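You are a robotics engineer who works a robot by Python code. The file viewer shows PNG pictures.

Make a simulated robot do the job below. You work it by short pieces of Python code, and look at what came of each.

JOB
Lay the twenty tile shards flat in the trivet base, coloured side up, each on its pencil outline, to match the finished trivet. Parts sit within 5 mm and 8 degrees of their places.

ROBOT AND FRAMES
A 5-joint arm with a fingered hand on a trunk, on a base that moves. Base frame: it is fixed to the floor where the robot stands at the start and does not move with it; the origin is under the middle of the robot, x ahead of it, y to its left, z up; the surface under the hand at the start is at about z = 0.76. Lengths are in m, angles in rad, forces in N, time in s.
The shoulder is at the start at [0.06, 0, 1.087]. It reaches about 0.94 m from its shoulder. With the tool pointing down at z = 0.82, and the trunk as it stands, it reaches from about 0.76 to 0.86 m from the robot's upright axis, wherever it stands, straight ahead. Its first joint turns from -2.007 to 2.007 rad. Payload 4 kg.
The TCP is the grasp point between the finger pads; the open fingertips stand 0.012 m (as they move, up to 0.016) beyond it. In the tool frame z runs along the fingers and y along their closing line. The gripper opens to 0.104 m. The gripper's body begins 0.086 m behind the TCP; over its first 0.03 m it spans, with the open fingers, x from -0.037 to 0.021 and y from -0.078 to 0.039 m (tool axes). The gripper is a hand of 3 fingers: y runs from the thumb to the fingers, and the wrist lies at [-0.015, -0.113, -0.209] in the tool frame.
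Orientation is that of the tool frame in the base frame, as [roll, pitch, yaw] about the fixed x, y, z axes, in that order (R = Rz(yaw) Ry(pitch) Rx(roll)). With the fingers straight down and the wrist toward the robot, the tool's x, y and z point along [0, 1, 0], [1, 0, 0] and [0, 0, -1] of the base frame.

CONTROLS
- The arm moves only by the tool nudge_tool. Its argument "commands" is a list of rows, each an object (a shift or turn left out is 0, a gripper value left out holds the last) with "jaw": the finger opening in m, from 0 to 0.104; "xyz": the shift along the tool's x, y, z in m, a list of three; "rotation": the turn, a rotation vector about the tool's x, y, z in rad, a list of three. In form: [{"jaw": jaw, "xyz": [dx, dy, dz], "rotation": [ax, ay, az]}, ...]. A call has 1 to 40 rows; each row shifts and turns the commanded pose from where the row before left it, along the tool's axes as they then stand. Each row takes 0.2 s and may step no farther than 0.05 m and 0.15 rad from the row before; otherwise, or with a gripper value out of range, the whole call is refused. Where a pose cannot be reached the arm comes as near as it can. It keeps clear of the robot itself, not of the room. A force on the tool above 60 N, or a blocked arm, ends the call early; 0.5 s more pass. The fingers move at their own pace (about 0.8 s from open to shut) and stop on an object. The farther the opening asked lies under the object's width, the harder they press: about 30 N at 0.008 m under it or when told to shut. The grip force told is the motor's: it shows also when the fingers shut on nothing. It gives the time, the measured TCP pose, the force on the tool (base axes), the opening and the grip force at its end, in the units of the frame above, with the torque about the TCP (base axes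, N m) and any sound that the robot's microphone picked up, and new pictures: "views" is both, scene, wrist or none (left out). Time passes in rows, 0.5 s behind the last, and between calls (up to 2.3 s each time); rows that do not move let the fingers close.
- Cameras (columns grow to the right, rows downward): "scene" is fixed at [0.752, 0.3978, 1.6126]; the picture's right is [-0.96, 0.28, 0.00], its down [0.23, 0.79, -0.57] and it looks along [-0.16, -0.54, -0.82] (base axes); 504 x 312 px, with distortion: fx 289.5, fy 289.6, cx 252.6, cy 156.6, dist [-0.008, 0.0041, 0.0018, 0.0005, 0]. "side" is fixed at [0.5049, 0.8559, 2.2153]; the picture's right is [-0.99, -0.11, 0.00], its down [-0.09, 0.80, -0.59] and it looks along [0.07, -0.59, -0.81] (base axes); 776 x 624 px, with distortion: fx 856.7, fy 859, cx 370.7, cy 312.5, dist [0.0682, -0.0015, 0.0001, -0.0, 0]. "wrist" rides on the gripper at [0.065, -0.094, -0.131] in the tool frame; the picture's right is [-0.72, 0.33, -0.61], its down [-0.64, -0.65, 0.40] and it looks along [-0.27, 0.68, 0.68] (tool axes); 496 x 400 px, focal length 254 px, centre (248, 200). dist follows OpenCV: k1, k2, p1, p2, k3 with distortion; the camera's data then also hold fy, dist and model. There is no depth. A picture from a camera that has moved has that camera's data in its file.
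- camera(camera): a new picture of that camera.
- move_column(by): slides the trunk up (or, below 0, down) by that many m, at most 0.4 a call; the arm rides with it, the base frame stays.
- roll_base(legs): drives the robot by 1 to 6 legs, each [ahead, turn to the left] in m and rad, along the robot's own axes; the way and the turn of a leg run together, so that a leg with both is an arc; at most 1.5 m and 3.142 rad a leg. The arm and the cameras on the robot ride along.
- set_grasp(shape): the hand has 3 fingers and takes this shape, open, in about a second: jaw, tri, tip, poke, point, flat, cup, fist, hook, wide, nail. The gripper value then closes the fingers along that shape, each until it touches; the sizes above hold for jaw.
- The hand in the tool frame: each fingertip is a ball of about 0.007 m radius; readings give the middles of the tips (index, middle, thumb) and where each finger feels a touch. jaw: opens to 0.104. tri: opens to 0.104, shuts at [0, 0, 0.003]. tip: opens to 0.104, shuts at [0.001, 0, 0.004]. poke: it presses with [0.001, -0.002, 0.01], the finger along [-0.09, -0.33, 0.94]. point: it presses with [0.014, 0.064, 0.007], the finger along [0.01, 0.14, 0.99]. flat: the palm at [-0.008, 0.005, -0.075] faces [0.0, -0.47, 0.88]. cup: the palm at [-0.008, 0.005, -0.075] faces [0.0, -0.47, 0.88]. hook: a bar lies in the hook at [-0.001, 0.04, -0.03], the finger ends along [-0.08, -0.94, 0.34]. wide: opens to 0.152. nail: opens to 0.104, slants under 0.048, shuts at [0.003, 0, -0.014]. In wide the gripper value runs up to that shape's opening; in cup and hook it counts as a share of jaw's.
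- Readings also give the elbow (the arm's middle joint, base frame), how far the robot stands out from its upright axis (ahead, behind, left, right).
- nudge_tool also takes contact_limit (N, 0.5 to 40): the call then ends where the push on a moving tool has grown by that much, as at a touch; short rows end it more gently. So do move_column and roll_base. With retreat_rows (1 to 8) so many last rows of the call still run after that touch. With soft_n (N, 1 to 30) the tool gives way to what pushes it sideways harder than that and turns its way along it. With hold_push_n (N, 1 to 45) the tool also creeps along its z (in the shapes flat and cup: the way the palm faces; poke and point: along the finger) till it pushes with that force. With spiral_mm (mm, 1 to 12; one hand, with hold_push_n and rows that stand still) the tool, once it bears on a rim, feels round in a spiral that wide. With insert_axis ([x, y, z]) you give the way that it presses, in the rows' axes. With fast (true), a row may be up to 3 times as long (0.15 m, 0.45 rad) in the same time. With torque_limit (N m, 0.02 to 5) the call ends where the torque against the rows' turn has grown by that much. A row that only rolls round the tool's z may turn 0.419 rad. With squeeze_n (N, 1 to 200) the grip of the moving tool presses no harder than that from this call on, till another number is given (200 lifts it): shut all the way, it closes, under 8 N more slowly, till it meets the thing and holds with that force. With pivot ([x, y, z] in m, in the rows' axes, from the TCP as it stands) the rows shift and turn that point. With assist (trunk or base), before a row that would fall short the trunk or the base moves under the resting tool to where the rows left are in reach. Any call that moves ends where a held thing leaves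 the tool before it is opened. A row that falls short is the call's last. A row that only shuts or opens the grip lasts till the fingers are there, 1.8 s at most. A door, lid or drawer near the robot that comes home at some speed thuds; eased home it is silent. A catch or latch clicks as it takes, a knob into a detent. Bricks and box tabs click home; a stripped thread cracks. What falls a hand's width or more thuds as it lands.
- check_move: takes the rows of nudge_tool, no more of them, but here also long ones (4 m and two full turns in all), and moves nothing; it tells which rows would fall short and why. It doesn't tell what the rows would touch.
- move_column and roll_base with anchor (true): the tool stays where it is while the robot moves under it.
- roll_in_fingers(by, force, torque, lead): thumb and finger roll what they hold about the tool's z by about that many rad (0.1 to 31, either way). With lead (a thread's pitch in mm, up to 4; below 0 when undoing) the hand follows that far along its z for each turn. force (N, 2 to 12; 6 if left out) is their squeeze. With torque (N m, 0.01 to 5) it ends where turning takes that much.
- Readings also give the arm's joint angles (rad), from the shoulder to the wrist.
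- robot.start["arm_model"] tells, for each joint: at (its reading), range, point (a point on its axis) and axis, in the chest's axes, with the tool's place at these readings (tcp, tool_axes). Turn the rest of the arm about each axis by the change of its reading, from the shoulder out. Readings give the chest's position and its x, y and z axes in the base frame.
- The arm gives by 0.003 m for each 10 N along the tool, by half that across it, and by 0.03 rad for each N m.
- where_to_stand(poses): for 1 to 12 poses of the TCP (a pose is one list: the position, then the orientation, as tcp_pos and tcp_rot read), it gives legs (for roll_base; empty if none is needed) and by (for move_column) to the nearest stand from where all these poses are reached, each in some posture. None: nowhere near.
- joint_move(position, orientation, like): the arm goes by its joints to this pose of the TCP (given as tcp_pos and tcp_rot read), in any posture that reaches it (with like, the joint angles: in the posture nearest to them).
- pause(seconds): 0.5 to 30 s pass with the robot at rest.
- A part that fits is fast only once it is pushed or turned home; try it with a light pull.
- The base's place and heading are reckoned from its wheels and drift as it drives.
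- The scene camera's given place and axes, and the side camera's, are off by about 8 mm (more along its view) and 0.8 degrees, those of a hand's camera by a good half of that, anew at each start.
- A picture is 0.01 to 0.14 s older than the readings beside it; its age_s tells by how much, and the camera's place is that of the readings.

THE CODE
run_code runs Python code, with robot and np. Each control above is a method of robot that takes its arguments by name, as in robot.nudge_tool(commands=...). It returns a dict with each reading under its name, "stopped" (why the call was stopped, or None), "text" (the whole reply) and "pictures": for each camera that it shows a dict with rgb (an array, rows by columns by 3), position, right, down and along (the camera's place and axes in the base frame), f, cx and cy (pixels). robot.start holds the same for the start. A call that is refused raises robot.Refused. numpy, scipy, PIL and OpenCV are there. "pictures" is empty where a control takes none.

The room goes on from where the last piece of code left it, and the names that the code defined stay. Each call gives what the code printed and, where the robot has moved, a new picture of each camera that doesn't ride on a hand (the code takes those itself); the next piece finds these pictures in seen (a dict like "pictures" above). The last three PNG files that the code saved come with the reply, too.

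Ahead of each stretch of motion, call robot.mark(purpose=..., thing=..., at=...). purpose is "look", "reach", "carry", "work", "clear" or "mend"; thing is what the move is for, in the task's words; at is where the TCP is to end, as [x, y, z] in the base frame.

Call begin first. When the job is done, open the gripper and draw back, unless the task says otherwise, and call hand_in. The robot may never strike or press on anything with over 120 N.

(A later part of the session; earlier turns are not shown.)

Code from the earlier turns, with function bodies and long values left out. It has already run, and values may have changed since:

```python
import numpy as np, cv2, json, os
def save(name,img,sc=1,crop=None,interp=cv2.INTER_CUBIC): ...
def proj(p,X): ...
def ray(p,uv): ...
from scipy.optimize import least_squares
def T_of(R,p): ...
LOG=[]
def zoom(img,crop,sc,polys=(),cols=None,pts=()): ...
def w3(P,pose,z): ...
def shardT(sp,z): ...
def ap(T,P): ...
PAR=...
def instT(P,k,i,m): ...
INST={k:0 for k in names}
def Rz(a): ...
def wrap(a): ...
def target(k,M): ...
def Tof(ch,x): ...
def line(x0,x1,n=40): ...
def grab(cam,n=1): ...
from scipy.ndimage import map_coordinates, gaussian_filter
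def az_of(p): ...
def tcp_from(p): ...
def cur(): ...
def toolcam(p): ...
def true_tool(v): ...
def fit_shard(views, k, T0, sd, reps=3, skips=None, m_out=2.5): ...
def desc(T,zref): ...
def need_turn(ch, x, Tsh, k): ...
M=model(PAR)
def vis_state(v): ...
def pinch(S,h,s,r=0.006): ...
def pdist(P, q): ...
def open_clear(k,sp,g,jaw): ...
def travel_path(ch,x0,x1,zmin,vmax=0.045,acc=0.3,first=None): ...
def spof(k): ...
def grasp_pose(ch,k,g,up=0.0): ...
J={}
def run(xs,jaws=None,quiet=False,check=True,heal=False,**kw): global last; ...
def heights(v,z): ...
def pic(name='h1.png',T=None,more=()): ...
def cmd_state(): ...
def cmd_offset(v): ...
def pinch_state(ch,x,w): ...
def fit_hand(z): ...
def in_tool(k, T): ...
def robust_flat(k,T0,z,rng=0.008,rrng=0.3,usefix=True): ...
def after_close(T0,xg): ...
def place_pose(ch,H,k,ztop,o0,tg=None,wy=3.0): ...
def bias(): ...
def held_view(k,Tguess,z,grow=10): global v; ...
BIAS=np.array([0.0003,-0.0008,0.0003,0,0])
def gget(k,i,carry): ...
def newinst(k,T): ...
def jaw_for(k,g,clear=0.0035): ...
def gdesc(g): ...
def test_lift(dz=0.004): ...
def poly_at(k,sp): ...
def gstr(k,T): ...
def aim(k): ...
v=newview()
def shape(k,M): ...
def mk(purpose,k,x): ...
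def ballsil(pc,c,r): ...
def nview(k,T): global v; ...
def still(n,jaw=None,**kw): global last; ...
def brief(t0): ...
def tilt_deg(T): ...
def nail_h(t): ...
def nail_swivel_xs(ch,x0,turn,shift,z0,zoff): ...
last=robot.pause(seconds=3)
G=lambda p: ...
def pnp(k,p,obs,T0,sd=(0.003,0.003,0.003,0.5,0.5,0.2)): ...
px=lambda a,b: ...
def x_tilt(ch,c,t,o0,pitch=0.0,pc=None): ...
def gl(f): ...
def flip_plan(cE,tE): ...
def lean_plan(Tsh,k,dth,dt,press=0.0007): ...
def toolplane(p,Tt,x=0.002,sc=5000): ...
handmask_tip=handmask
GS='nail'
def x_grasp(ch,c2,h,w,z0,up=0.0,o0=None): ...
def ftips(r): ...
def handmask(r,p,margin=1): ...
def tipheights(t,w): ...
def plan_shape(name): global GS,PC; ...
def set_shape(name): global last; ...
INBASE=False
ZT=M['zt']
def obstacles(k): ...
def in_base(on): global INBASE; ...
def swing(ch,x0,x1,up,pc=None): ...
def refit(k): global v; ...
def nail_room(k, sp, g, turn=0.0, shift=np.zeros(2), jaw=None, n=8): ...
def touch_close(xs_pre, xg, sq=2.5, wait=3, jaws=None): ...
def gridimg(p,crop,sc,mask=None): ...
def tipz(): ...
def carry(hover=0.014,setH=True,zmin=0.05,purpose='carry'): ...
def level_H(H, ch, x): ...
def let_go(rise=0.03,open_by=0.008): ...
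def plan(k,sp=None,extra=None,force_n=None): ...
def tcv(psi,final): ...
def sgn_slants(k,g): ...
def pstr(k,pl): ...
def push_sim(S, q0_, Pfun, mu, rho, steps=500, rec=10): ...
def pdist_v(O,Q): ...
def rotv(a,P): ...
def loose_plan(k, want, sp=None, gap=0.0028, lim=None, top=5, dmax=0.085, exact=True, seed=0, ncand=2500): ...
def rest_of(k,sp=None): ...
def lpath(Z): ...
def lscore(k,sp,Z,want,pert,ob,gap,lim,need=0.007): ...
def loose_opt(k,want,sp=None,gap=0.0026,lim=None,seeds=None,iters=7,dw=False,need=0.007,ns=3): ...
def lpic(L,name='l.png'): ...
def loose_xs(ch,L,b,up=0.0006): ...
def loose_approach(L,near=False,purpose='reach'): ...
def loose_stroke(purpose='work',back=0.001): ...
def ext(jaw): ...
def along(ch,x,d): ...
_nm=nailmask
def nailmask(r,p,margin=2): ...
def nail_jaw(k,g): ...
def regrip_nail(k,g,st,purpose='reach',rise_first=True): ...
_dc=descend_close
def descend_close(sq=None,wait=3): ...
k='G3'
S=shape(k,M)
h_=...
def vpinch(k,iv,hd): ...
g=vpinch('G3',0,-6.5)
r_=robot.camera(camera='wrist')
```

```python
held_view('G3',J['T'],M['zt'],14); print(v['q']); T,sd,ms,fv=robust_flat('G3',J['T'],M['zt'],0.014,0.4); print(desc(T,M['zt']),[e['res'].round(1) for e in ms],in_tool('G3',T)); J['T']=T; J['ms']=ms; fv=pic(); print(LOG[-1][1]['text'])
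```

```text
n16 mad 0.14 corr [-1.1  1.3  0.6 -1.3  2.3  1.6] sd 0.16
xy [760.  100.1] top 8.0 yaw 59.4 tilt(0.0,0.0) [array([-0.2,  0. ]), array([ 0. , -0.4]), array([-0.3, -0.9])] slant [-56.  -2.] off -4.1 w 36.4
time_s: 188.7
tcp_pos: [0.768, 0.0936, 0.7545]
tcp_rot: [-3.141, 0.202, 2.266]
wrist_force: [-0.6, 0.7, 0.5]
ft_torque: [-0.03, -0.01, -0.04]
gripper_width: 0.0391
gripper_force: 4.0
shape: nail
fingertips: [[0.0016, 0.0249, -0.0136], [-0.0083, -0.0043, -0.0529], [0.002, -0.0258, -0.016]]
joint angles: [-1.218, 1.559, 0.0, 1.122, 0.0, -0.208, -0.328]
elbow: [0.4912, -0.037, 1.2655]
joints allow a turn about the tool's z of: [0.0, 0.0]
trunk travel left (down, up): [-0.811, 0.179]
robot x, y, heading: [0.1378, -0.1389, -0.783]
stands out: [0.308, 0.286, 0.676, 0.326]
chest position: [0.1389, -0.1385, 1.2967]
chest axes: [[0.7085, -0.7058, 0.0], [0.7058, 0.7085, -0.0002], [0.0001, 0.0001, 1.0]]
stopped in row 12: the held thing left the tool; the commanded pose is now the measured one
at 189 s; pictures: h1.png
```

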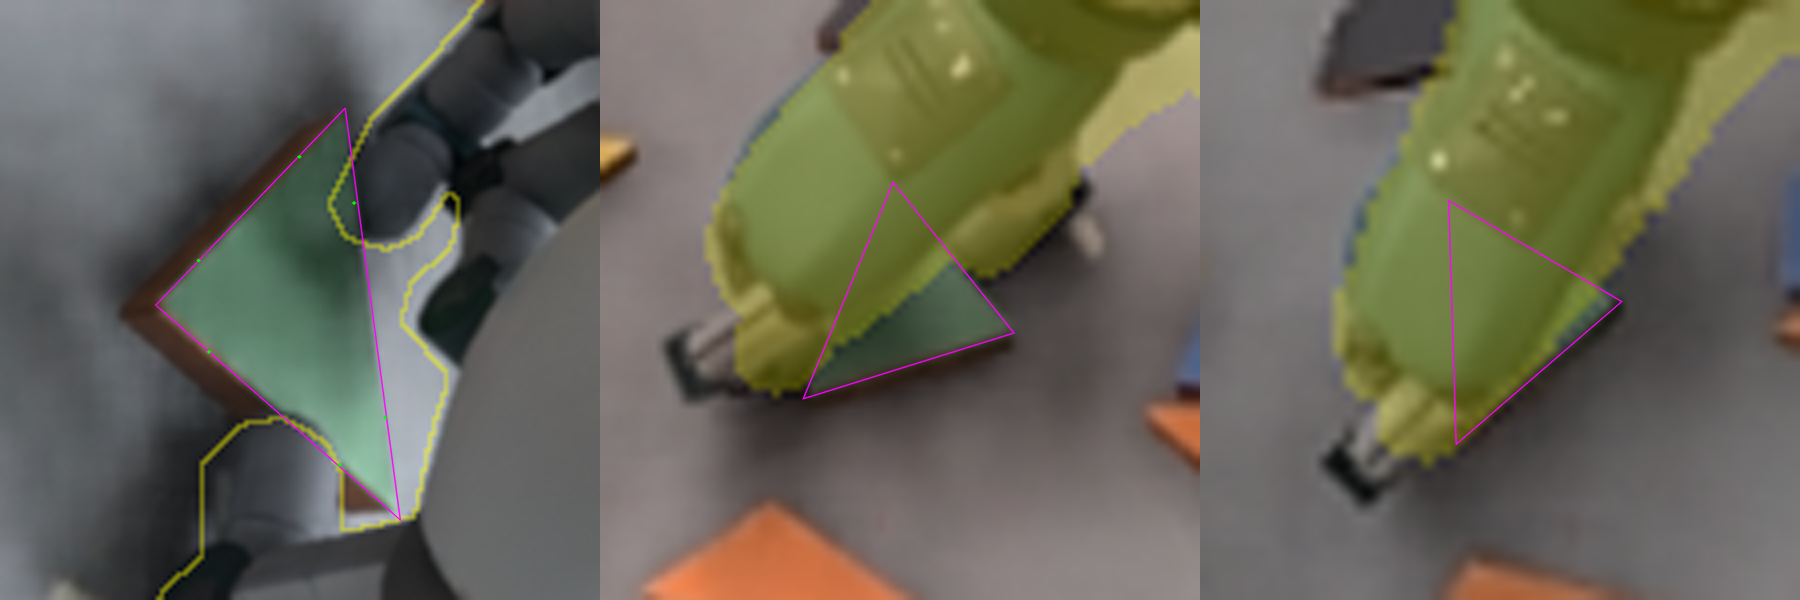

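```python
newinst('G3',J['T']); print(rest_of('G3')); plan_shape('tip')
LL=loose_opt('G3',rest_of('G3'),ns=3,iters=6,need=0.011,lim=(-15,35)); plan_shape('nail'); lpic(LL)
```

```text
-12.84025342226924
  sc 5.2 psi0 25 hand turn -23 w 42 -> got -13 (-15..-10) shift [ 4. -4.] room 18.6 corner 4.6
  sc 5.3 psi0 25 hand turn -23 w 40 -> got -13 (-16..-10) shift [ 5. -0.] room 18.6 corner 5.1
  sc 5.3 psi0 25 hand turn -23 w 42 -> got -13 (-16..-11) shift [ 5. -4.] room 18.6 corner 4.6
BEST sc 3.1 psi 26>2 w 41+0 push [-0. -1.] -> got -13 sd 1.1 (-15..-10) shift [8. 3.] room 15.3 corner 3.3 gap 7.7
at 189 s; pictures: l.png
```

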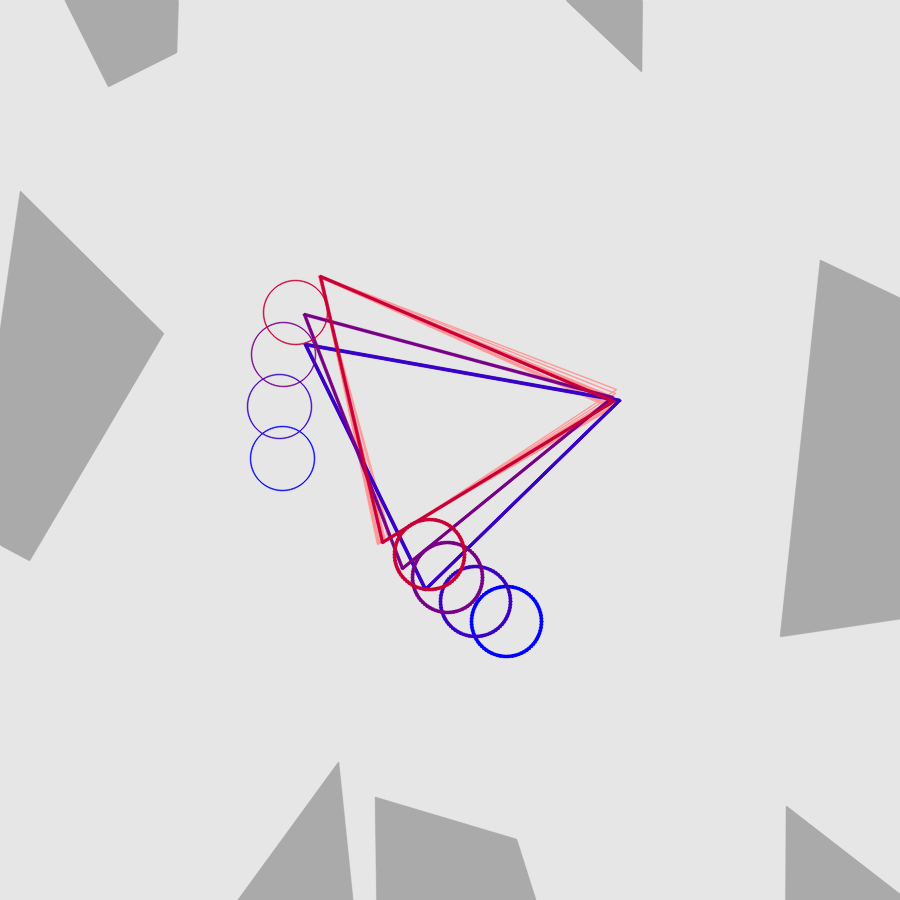

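```python
ch,x0=cmd_state(); mk('mend','G3',x0); run(np.array([x0,x0]+[x0+[0,0,z,0,0] for z in (0.004,0.015,0.027,0.032)]),[None,0.045,None,None,None,None],squeeze_n=200)
set_shape('tip')
def loose_approach(L,near=False,purpose='reach',rise=0.012):
    k=L['k']; ch,x0=cmd_state(); xg=loose_xs(ch,L,BIAS)[0]; x1=xg+[0,0,0.012,0,0]; jaw=L['z'][3]-0.0145; mk(purpose,k,xg)
    if near:
        xa=x0+[0,0,rise,0,0]; pre=[x0,x0*0.6+xa*0.4] if rise else []; xs=np.array(pre+list(swing(ch,xa,x1,0.003))); jw=[None]*len(xs)
        if abs(jaw-last['gripper_width'])>0.001: jw[min(len(pre)+1,len(xs)-1)]=jaw
    else: xs=travel_path(ch,x0,x1,M['zt']+0.052); jw=[None,jaw]+[None]*(len(xs)-2)
    run(xs,jw,heal=True,squeeze_n=200); J.clear(); J.update(k=k,L=L); refit(k)
loose_approach(LL,near=True,purpose='mend',rise=0); loose_stroke('mend'); fv=pic(more=[('G3',shardT(LL['end'],M['zt']+M['th']))])
```

```text
n5 1.9s cmdoff [-0.  1. -0.] err [ 0.9  0.9  0.3 -0.6 -0.1] F [-0.2, 1.1, -0.9] w 43.4 grip 0.1
  shape tip 0.8s w 94 None
  n4 1.8s cmdoff [-0.  1. -0.] err [ 0.8 -0.5  0.   0.9  0.9] F [0.6, -0.5, -1.1] w 45.2 grip 7.7
n17 mad 0.18 corr [-0.6  0.6  1.3 -2.5  0.5  1.5] sd 0.10 cmd-seen [-0.8  1.8  1.5 -1.2  2.7] shard moved [0.3 0.8 1.6] [array([-0.1, -0. ]), array([-0. , -0.1]), array([-0.1, -0.1])]
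  n9 2.3s cmdoff [ 0. -0.  0.] err [-0.1 -0.3  0.6  1.3 -2.4] F [0.7, 0.2, 0.0] w 37.7 grip 0.0
n20 mad 0.17 corr [-0.2 -0.5  0.9 -2.2  1.6  0.8] sd 0.11 balls [7.1 8. ] cmd-seen [0.3 0.3 1.8 0.9 2.2]
expect xy [768.  103.5] top 8.0 yaw 46.7 tilt(0.0,0.0)
found  xy [769.  103.7] top 8.0 yaw 46.4 tilt(0.0,0.0) [array([-0.,  0.]), array([ 0., -0.])]
rest 0.1
at 195 s; pictures: scene, side, h1.png
```

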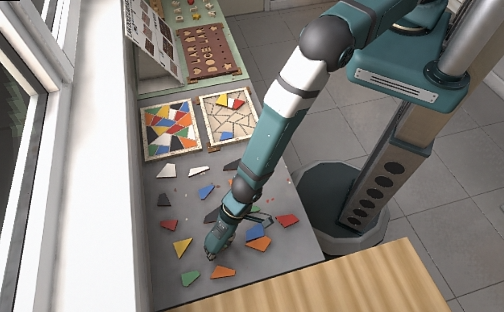

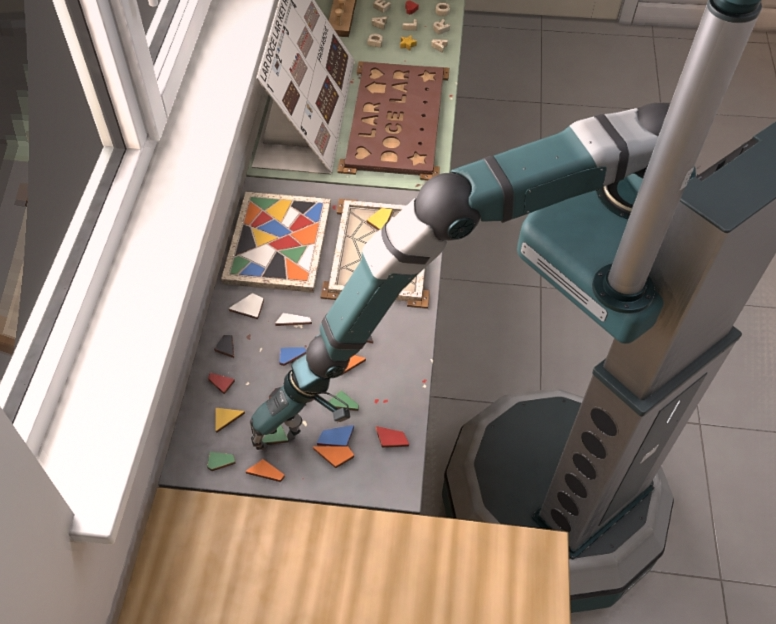

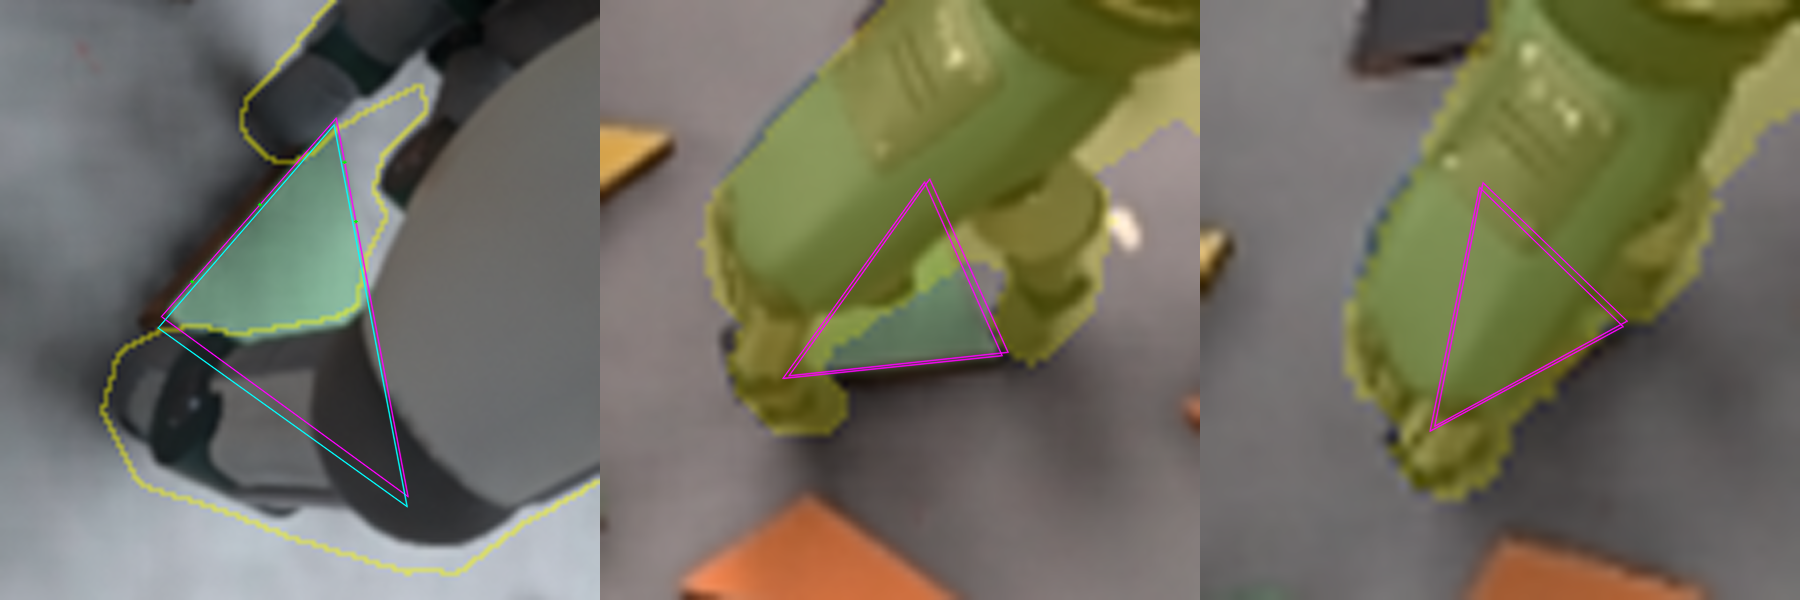

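```python
def hop(k,g,st,purpose='reach',jaw=None):
    # from beside the shard (fingers loose) to just above a pinch
    jaw=jaw_for(k,g) if jaw is None else jaw; ch,x0=cmd_state(); xg=grasp_pose(ch,k,g)+BIAS; x1=xg+[0,0,0.012,0,0]; xa=x0+[0,0,0.012,0,0]; sp=spof(k)
    print('hop',gdesc(g),'jaw %.0f'%(jaw*1e3),'psi %.0f'%np.degrees(wrap(g['h']+sp[2]-az_of(sp))),'room %.1f'%(open_clear(k,sp,g,jaw)*1e3))
    xs=np.array([x0,x0*0.6+xa*0.4]+list(swing(ch,xa,x1,0.002))); jw=[None]*len(xs); jw[2]=jaw; mk(purpose,k,xg); run(xs,jw,heal=True,squeeze_n=200); J.clear(); J.update(k=k,st=st,g=g,jaw=jaw); refit(k)
def tip_fit(j=0,show=None):
    # middle of a fingertip in the tool frame, from its outline in the wrist picture
    p=grab('wrist',10); pc=toolcam(p); c=ftips(last)[j].copy(); u0=proj(pc,c); I=p['rgb'].mean(2); dirn=proj(pc,c+[0,-0.0015,0.006])-u0; a0=np.arctan2(dirn[1],dirn[0]); pts=[]
    for a in a0+np.linspace(-1.5,1.5,31):
        rr=np.arange(4,15,0.1); q=u0+rr[:,None]*[np.cos(a),np.sin(a)]; pr=map_coordinates(I,q[:,::-1].T,order=3); gr=np.gradient(gaussian_filter(pr,3)); i=gr.argmax()
        if gr[i]>0.6: pts.append(q[i])
    pts=np.array(pts); R_=ray(pc,pts); R_/=np.linalg.norm(R_,axis=1)[:,None]
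    def f(x):
        d=np.r_[x[:2],c[2]]-pc['position']; return (np.linalg.norm(np.cross(R_,d),axis=1)-x[2])*1e3
    o=least_squares(f,np.r_[c[:2],0.006],loss='soft_l1',f_scale=0.15,x_scale=1e-3); print('tip',(o.x*1e3).round(2),'model',(c*1e3).round(1),'n',len(pts),'res %.2f'%o.fun.std())
    if show: u=u0.astype(int); save(show,zoom(p['rgb'],(u[0]-25,u[1]-25,u[0]+25,u[1]+25),14,[ballsil(pc,np.r_[o.x[:2],c[2]],o.x[2])],None,pts))
    return np.r_[o.x[:2],c[2]]
g=vpinch('G3',0,-7.5); hop('G3',g,dict(a=0,b=0,final=True),'mend',jaw=0.0565); print(last['fingertips']); ci=tip_fit(0,'a.png'); fv=pic()
```

```text
hop slant [-1. -9.] w 52 off 0.6 corner 0.0 V jaw 56 psi 13 room 23.7
  n5 1.6s cmdoff [-0.  0. -0.] err [ 0.6  0.9  1.3 -0.2  2.8] F [0.1, 0.0, 0.1] w 55.4 grip 0.1
n19 mad 0.18 corr [ 0.5 -0.8 -0.1 -0.8  1.7  1.3] sd 0.14 cmd-seen [-0.7  0.7  1.2  0.2  1.1] shard moved [0.5 0.2 0.3] [array([-0.2, -0.1]), array([-0. , -0.3]), array([-0.2, -0.4])]
[[-0.0003, 0.0353, 0.0039], [-0.0083, -0.0044, -0.0467], [0.0001, -0.0358, 0.003]]
tip [-1.11 37.11  6.87] model [ 0.  34.5  4. ] n 31 res 0.07
at 197 s; pictures: scene, side, a.png, h1.png
```

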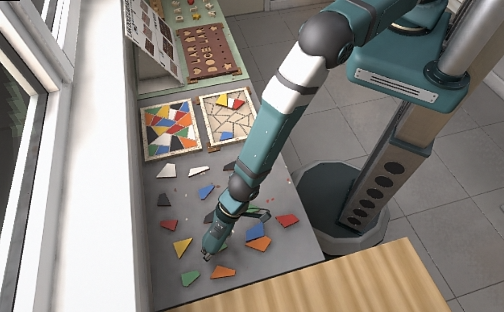

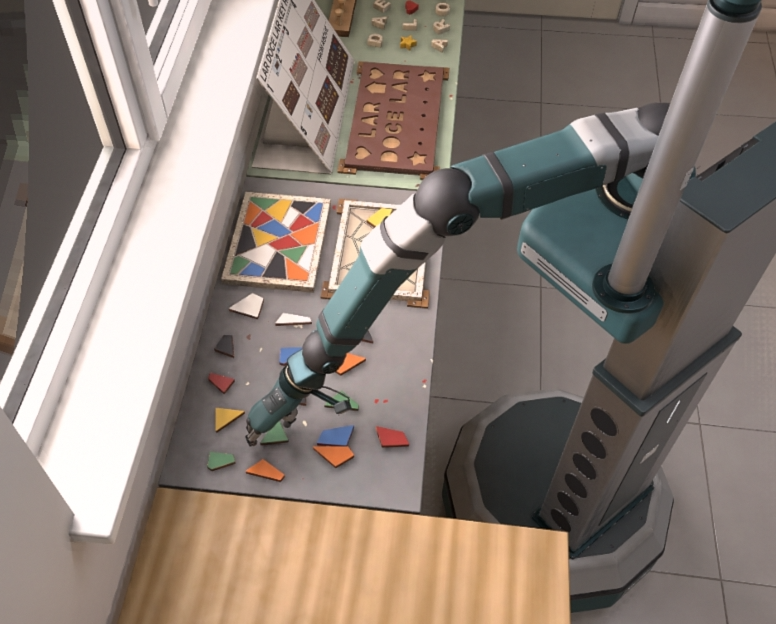

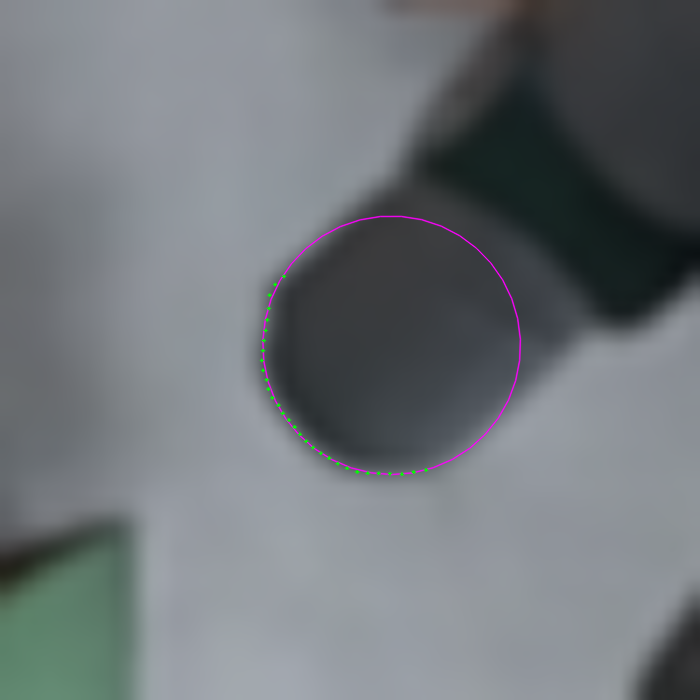

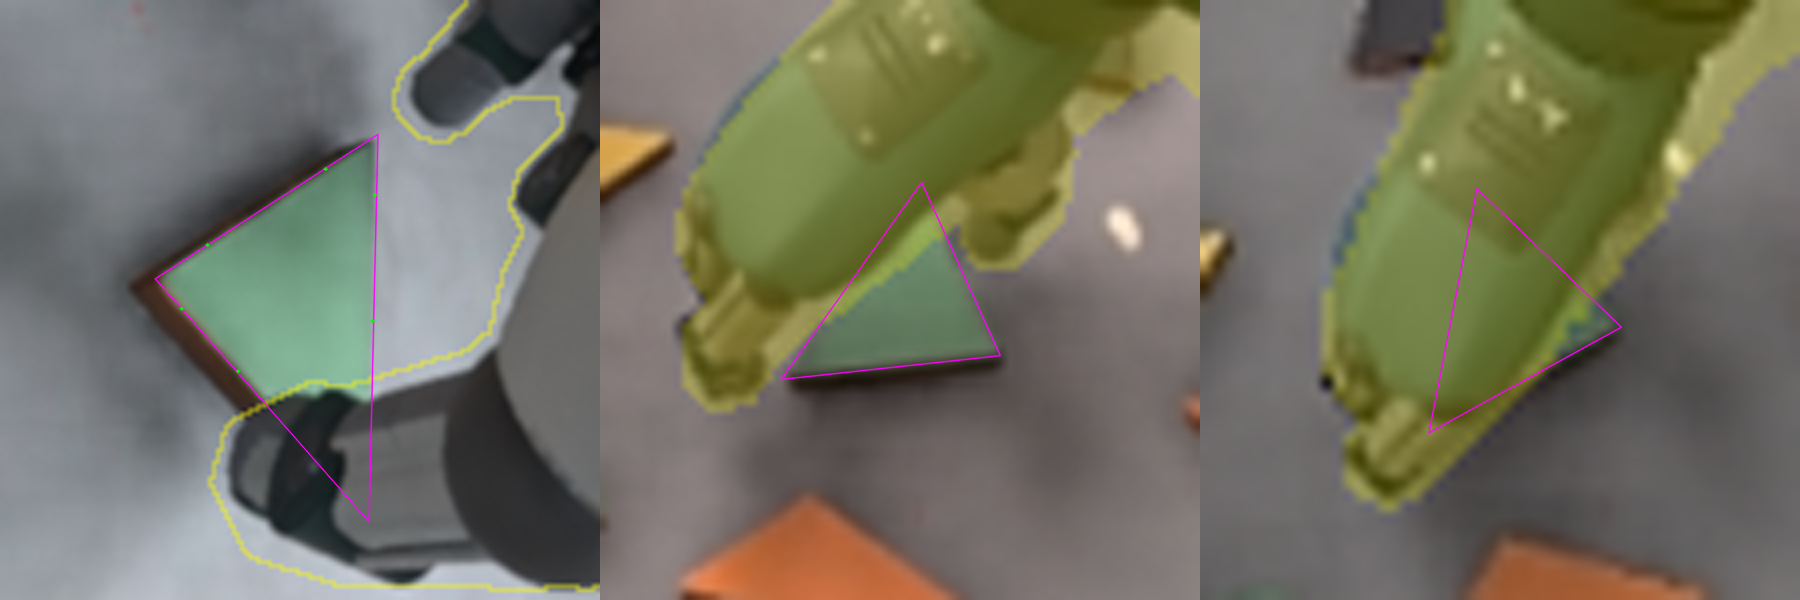

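```python
XI=-0.0005
def vertex_err(k,iv,T):
    # the corner's offset from the index tip's closing line (along tool x), and the gaps
    Tt=true_tool(v); tips=ftips(last); a,b=ap(Tt,[tips[0]+[XI,0,0],tips[2]]); d=(a-b)[:2]/np.linalg.norm((a-b)[:2]); n=np.array([-d[1],d[0]]); V=ap(T,shape(k,M))[iv,:2]
    P=ap(T,shape(k,M))[:,:2]; print('corner off line %.2f'%((V-a[:2])@n*1e3),'gaps %.1f %.1f'%((pdist(P,a[:2])-0.0063)*1e3,(pdist(P,b[:2])-0.007)*1e3),'balls',heights(v,M['zt'])); return (V-a[:2])@n,n
def descend_open(dx=0.0):
    k,g=J['k'],J['g']; ch,x0=cmd_state(); b=bias(); xg=grasp_pose(ch,k,g)+np.r_[b[:3],0,0]; xg[:2]+=dx*Tof(ch,xg)[:2,0]
    xs=[x0,np.r_[xg[:2],x0[2]-0.004,xg[3:]]]+[xg+[0,0,z,0,0] for z in (0.004,0.0015,0.0,-0.001,-0.002)]; run(np.array(xs),contact_limit=1.0); print('cmd-plan',((cmd_state()[1]-xg)*1e3).round(1)); refit(k)
descend_open(-XI); e,n_=vertex_err('G3',0,J['T']); fv=pic()
```

```text
n6 1.7s cmdoff [ 0. -0.  0.] err [ 0.1  0.1  0.7 -0.9  3.3] F [-0.8, 0.5, -0.1] w 55.3 grip 0.1
   >> touch: [[0.0026, 0.0374, 0.0126], -, -]
   >> stopped in row 6: the force on the tool changed by as much as was asked; the commanded pose now lies on the row's line, as far along as the tool got
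cmd-plan [-0.   0.1 -0.8 -0.   0.1]
n16 mad 0.12 corr [-0.1  0.7  0.4 -1.8  2.2  1.2] sd 0.14 cmd-seen [-0.   0.3  1.6  0.5 -1.5] shard moved [-0.2 -0.  -0.2] [array([-0.2, -0.1]), array([-0. , -0.3]), array([-0.2, -0.3])]
corner off line -0.58 gaps 2.5 1.7 balls [6.1 6.8]
at 199 s; pictures: scene, side, h1.png
```

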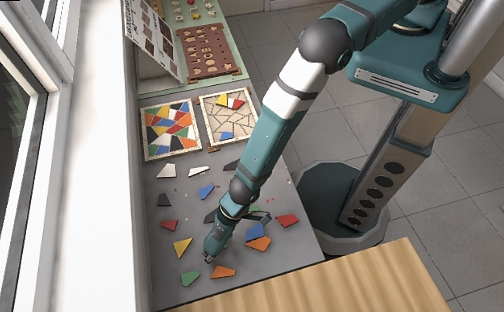

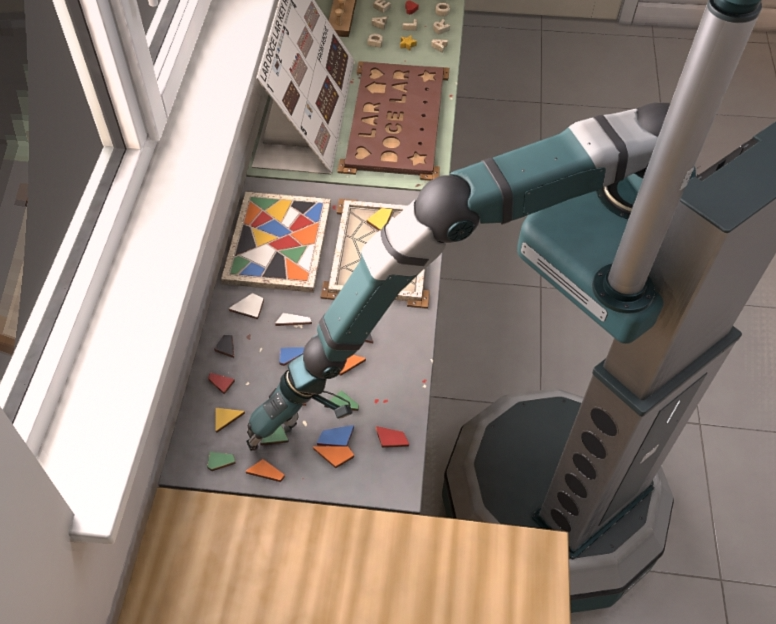

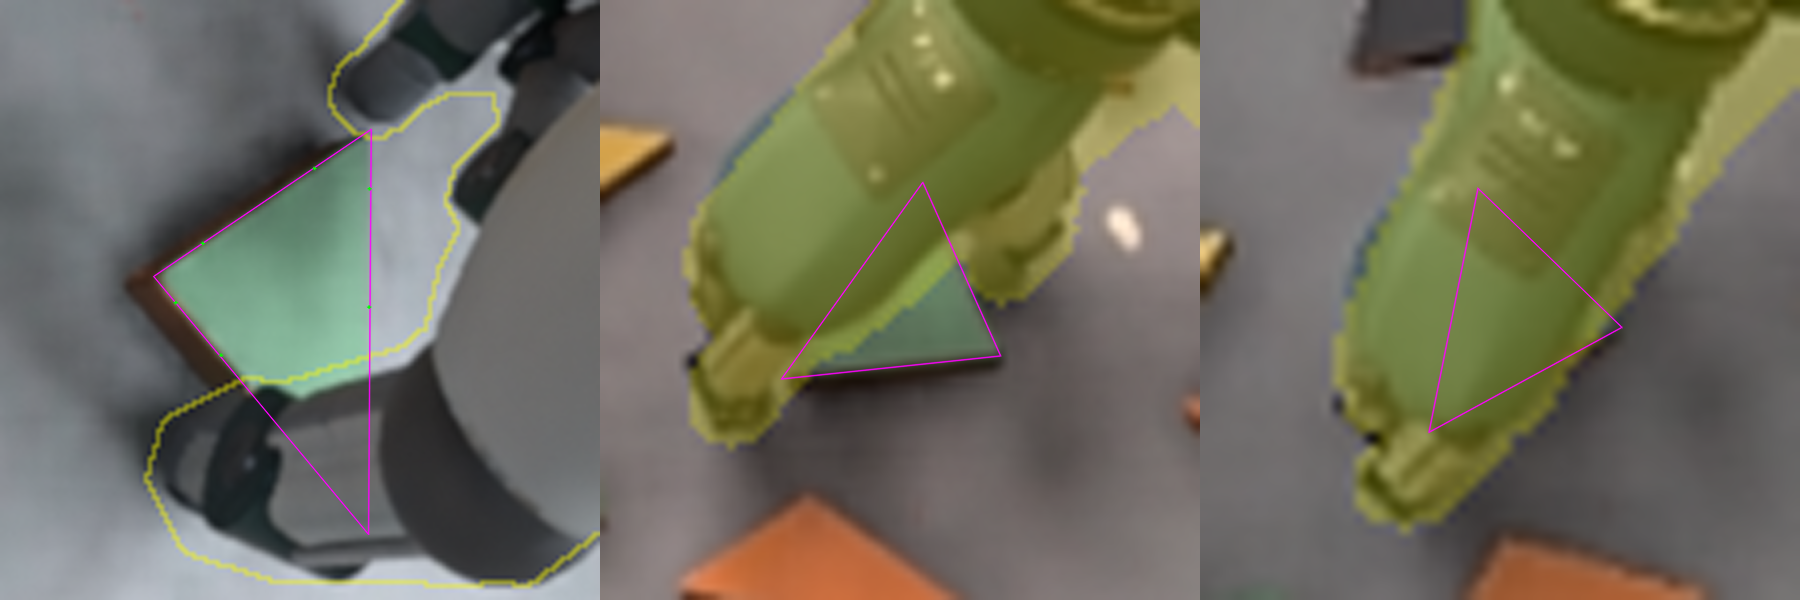

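```python
ch,xc=cmd_state(); x1=xc+np.r_[n_*-0.0004,0,0,0]; run(np.array([xc,x1,x1,x1,x1]),[None,None,0.0,None,None],squeeze_n=2.5)
after_close(instT(PAR,'G3',INST['G3'],M),x1); e,n_=vertex_err('G3',0,J['T']); fv=pic(); p0=grab('wrist',6)
```

```text
n4 1.3s cmdoff [-0.  0. -0.] err [-0.2  0.5  0.4  1.1  3.5] F [-1.1, -0.5, 0.9] w 47.9 grip 2.3
   >> mean force: [-0.34, 0.09, 0.9]
   >> touch: [[-0.0011, 0.025, 0.0046], -, [0.0008, -0.0299, 0.0066]]
n16 mad 0.15 corr [-1.3  1.7 -0.4  0.7  0.7  1.6] sd 0.14 cmd-plan [ 0.2  0.1 -0.   0.3  0.2] cmd-seen [ 0.6  1.1  1.4 -1.3 -0.2] balls [6.2 7. ]
was xy [769.3 103.8] top 8.0 yaw 46.6 tilt(0.0,0.0)
now xy [770. 104.] top 8.0 yaw 46.4 tilt(0.0,-0.0) [array([-0.1, -0. ]), array([ 0.1, -0.3]), array([-0.3, -0.1])] slant [ 8. -8.] off 0.9 w 52.2 V
corner off line -0.30 gaps -2.8 1.2 balls [6.2 7. ]
at 200 s; pictures: scene, side, h1.png
```

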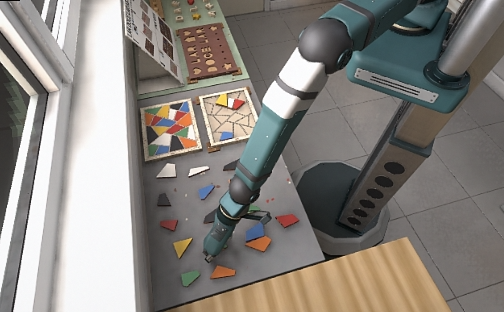

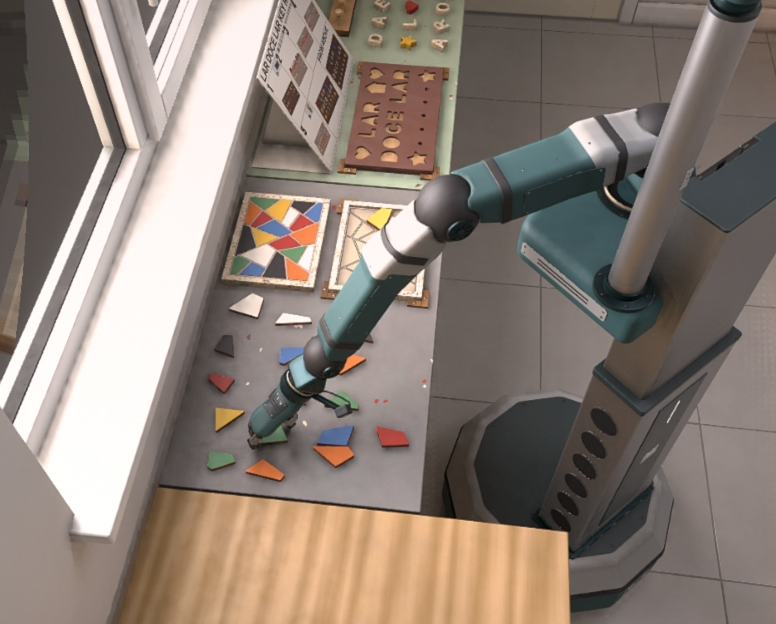

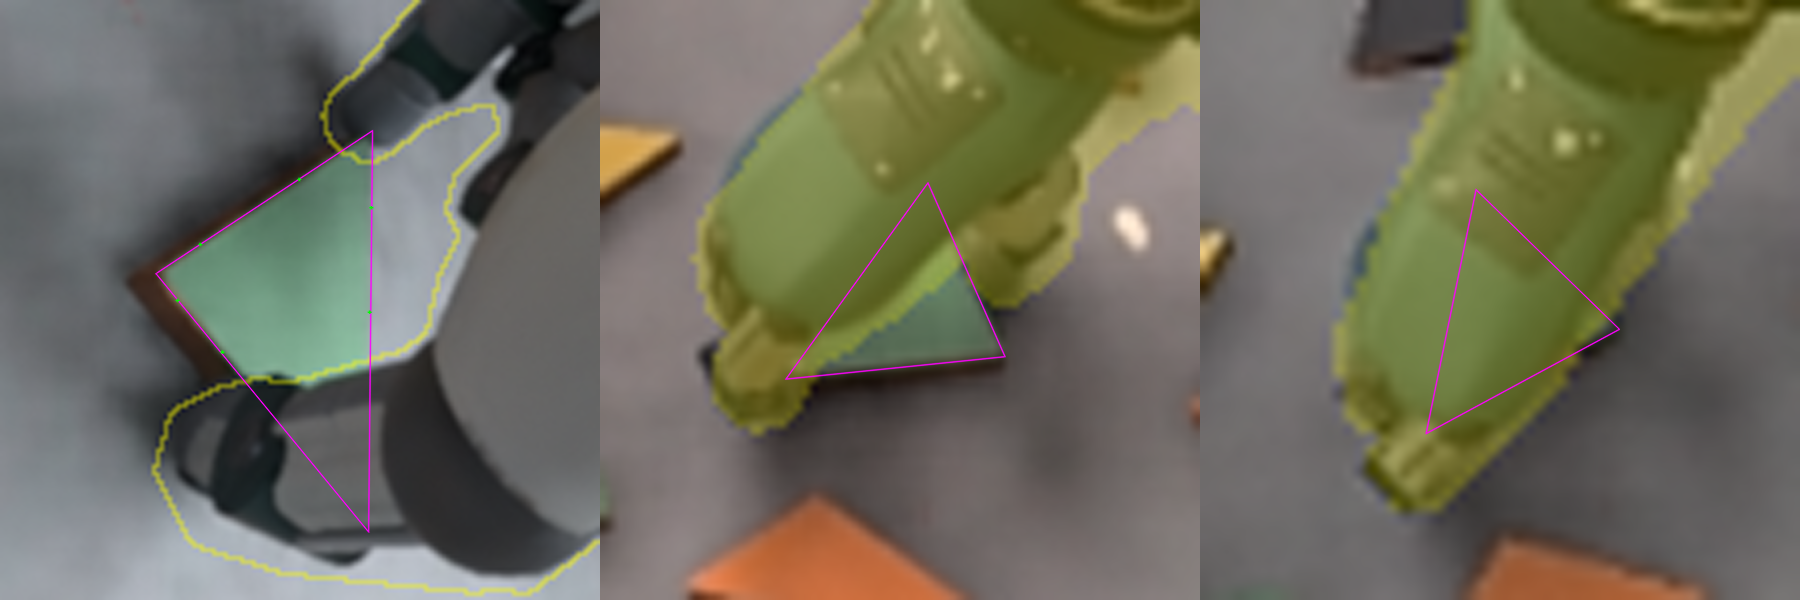

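```python
def inhand(k,p,H):
    vv=dict(v); pc=toolcam(p); return fit_shard([(pc,v['mask'],0.85)],k,H,(0.0006,0.0006,0.0006,0.02,0.15,0.03),reps=4)[0]
def hdesc(k,H): return (ap(H,shape(k,M))*1e3).round(1).tolist()
H0=np.linalg.inv(true_tool(v))@J['T']; Ha=inhand('G3',p0,H0); print(hdesc('G3',Ha))
test_lift(); p1=grab('wrist',6); Hb=inhand('G3',p1,Ha); print(hdesc('G3',Hb))
t0=last['time_s']; last=robot.pause(seconds=1.0); brief(t0); p2=grab('wrist',6); Hc=inhand('G3',p2,Ha); print(hdesc('G3',Hc))
G_=lambda p:zoom(np.clip(p['rgb']/200,0,1)**0.6*255,(190,185,290,325),5); save('a.png',np.hstack([G_(p0),G_(p1),G_(p2)]))
```

```text
[[-1.3, 27.2, 2.7], [22.6, -21.6, -2.1], [-30.1, -29.5, 7.6]]
  n2 0.6s cmdoff [ 0. -0.  0.] err [-0.5 -0.2  0.1 -1.2  4.4] F [-0.5, 0.0, -0.1] w 48.0 grip 1.8
   >> touch: [[-0.002, 0.0245, 0.0035], -, [-0.0002, -0.0265, 0.0044]]
rigid xy [770.8 104.6] top 11.8 yaw 46.4 tilt(-0.1,-0.0)
fit   xy [770.8 104.9] top 11.1 yaw 46.1 tilt(0.8,-0.4) [array([-0.1,  0. ]), array([ 0.2, -0.3]), array([-0.1, -0. ])] low 2.8
off target [195.5 433.1  46. ]
slant [ 8. -9.] off 0.7 w 52.3 V
[[-1.0, 27.4, 3.6], [23.0, -21.3, -1.8], [-29.6, -29.4, 8.3]]
  1.0s [0.7752, 0.1123, 0.7763] F [-0.6, 0.2, 0.5] w 48.0 grip 2.6 tips [[0.7, 30.0, 4.0], [0.0, -31.7, 2.8]]
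   >> mean force: [-0.2, 0.12, -0.43]
   >> touch: [[-0.001, 0.0252, 0.0037], -, [-0.0008, -0.0262, 0.0037]]
[[-1.0, 27.3, 3.6], [23.0, -21.3, -1.8], [-29.6, -29.5, 8.2]]
at 202 s; pictures: scene, side, a.png
```

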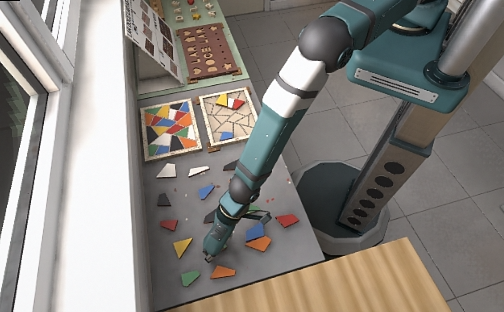

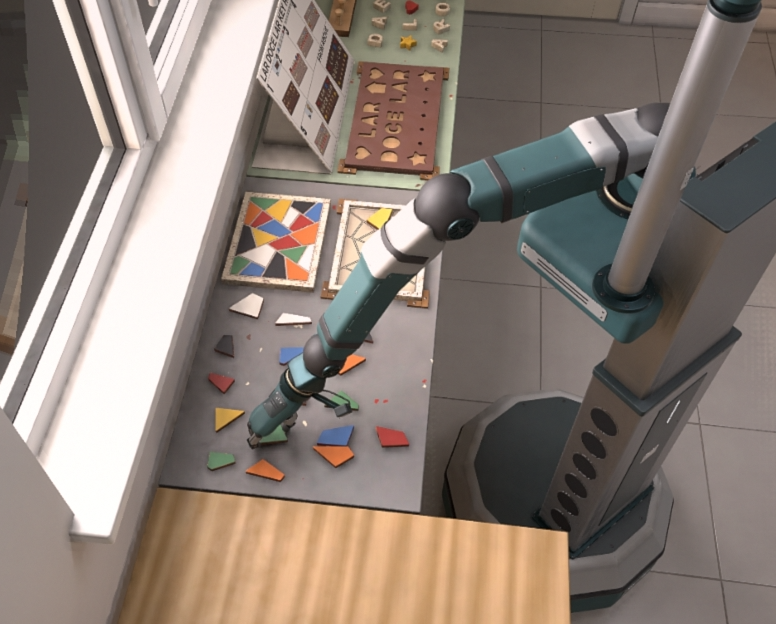

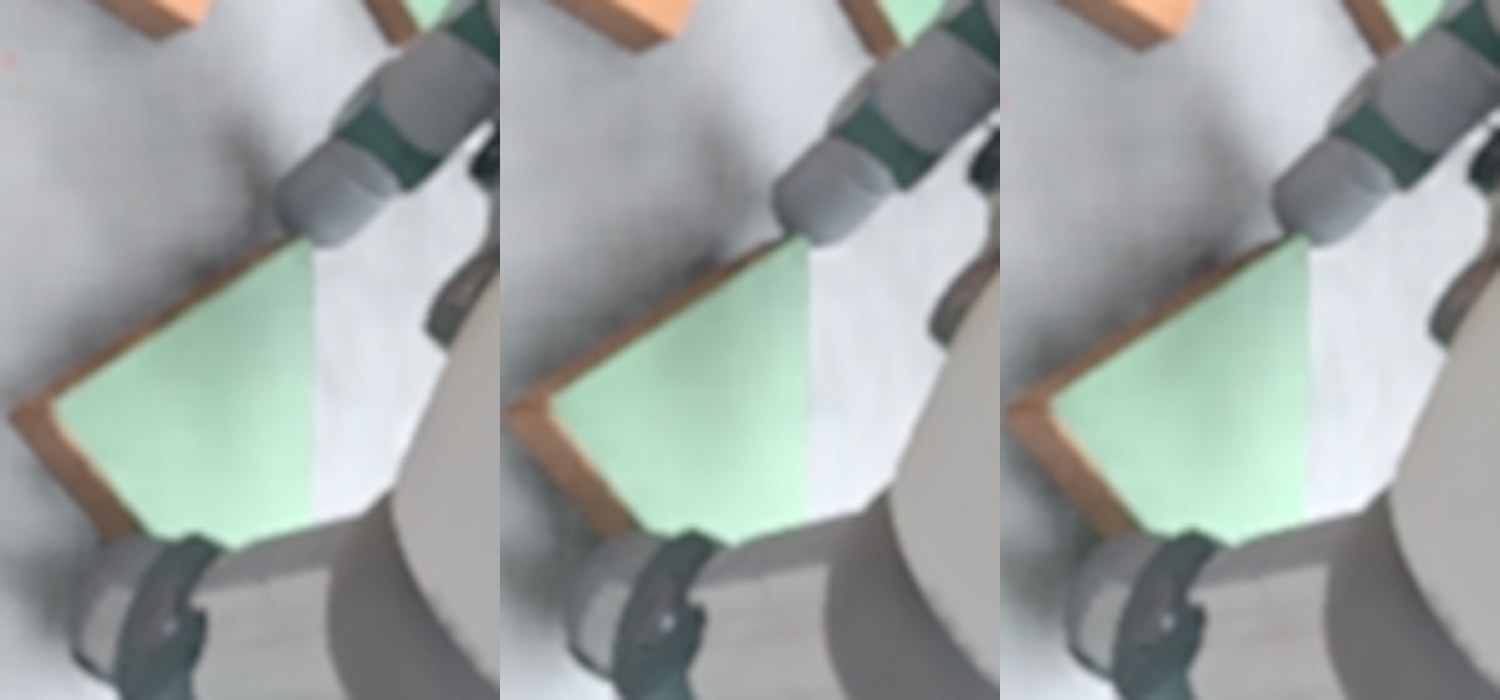

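```python
def carry(hover=0.014,setH=True,zmin=0.046,purpose='carry',vmax=0.03,acc=0.14):
    k=J['k']; ch,x0=cmd_state(); pre=[x0]
    if setH:
        xv=vis_state(v)[1]; J['H']=np.linalg.inv(true_tool(v))@J['T']; dn=need_turn(ch,xv,J['T'],k); w=J['g'].get('wb',J['g']['w'])
        if abs(dn)>np.radians(1.0):
            cA,h0=pinch_state(ch,x0,w); xa=x_grasp(ch,cA[:2],h0,w,M['zt']); d=x_grasp(ch,cA[:2],h0+dn,w,M['zt'])-xa; n=max(1,int(np.ceil(np.abs(d[3:]).max()/0.07)))
            pre=list(line(x0,x0+d,n+1)); cv_,_=pinch_state(ch,xv,w); Ts=T_of(Rz(dn),cv_-Rz(dn)@cv_)@J['T']; J['H']=np.linalg.inv(Tof(ch,xv+d))@Ts
        pre+=[pre[-1]+[0,0,0.0015,0,0],pre[-1]+[0,0,0.0045,0,0]]
    x0=pre[-1]
    xh,Ts=place_pose(ch,J['H'],k,M['zf']+M['th']+hover,x0[3:],aim(k)); print('plan',desc(Ts,M['zf'])); xh=xh+BIAS
    xs=travel_path(ch,x0,xh,ZT+zmin+tipz(),vmax=vmax,acc=acc); xs=np.r_[pre[:-1],xs] if len(pre)>1 else xs
    lo=path_room(ch,xs,k,J['H']); print('least room under the shard on the way %.1f'%(lo*1e3)); assert lo>0.003
    mk(purpose,k,xh-[0,0,hover,0,0]); r=run(xs,heal=True); assert r['stopped'] is None,r['stopped']
    INST.pop(k,None); held_view(k,tcp_from(robot.camera(camera='wrist')['pictures']['wrist'])@J['H'],M['zf'])
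    print(v['q'],'cmd-seen',(cmd_offset(v)*1e3).round(1)); fit_hand(M['zf']); print('gaps',gstr(k,J['T']))
def path_room(ch,xs,k,H):
    ob=[(poly_at(j,spof(j)),(M['zf'] if i>=100 else ZT)+M['th']) for j,i in INST.items() if j!=k]; rim=w3(np.array([[.102,.132],[-.102,.132],[-.102,-.132],[.102,-.132]]),M['base'],0)[:,:2]
    if not INBASE: ob+=[(rim,M['zf']+0.008),(w3(np.array([[.102,.132],[-.102,.132],[-.102,-.132],[.102,-.132]]),M['fin'],0)[:,:2],M['zf']+0.008)]
    S=shape(k,M); best=0.05; xs=np.array(xs); ft=ftips(last)[[0,2]]
    for u in np.arange(0,len(xs)-1,0.25):
        i=int(u); x=xs[i]+(xs[i+1]-xs[i])*(u-i); T=Tof(ch,x); Ts=T@H; B=np.r_[ap(Ts,S)-Ts[:3,2]*M['th'],ap(T,ft)-[0,0,0.008]]
        for O,z in ob:
            if pdist_v(O,B[:,:2]).min()<0.006: best=min(best,B[:,2].min()-z)
    return best
carry(hover=0.013,setH=False,vmax=0.027); fv=pic(more=[('G3',shardT(target('G3',M),J['T'][2,3]))])
```

```text
plan xy [ 575.4 -328.2] top 21.0 yaw 0.1 tilt(-0.1,-0.5)
least room under the shard on the way 6.0
  n23 5.0s cmdoff [ 0. -0.  0.] err [-0.1  0.7 -0.9  1.1  4. ] F [0.1, -1.2, -0.3] w 47.5 grip 2.1
   >> touch: [[-0.0009, 0.0261, 0.003], -, [0.0006, -0.0258, 0.0037]]
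n32 mad 0.21 corr [-0.4  0.2 -0.4  2.8  3.5 -1.9] sd 0.10 cmd-seen [1.5 0.4 2.4 0.7 5.5]
rigid xy [ 574.3 -329.3] top 19.1 yaw 0.2 tilt(-0.0,-0.4)
fit   xy [ 574.4 -329.7] top 19.0 yaw 0.1 tilt(-0.1,-2.1) [array([-0.1,  0. ]), array([ 0.1, -0.2]), array([-0.,  0.])] low 10.0
off target [-1.  -1.5  0. ]
gaps {}
at 207 s; pictures: scene, side, h1.png
```

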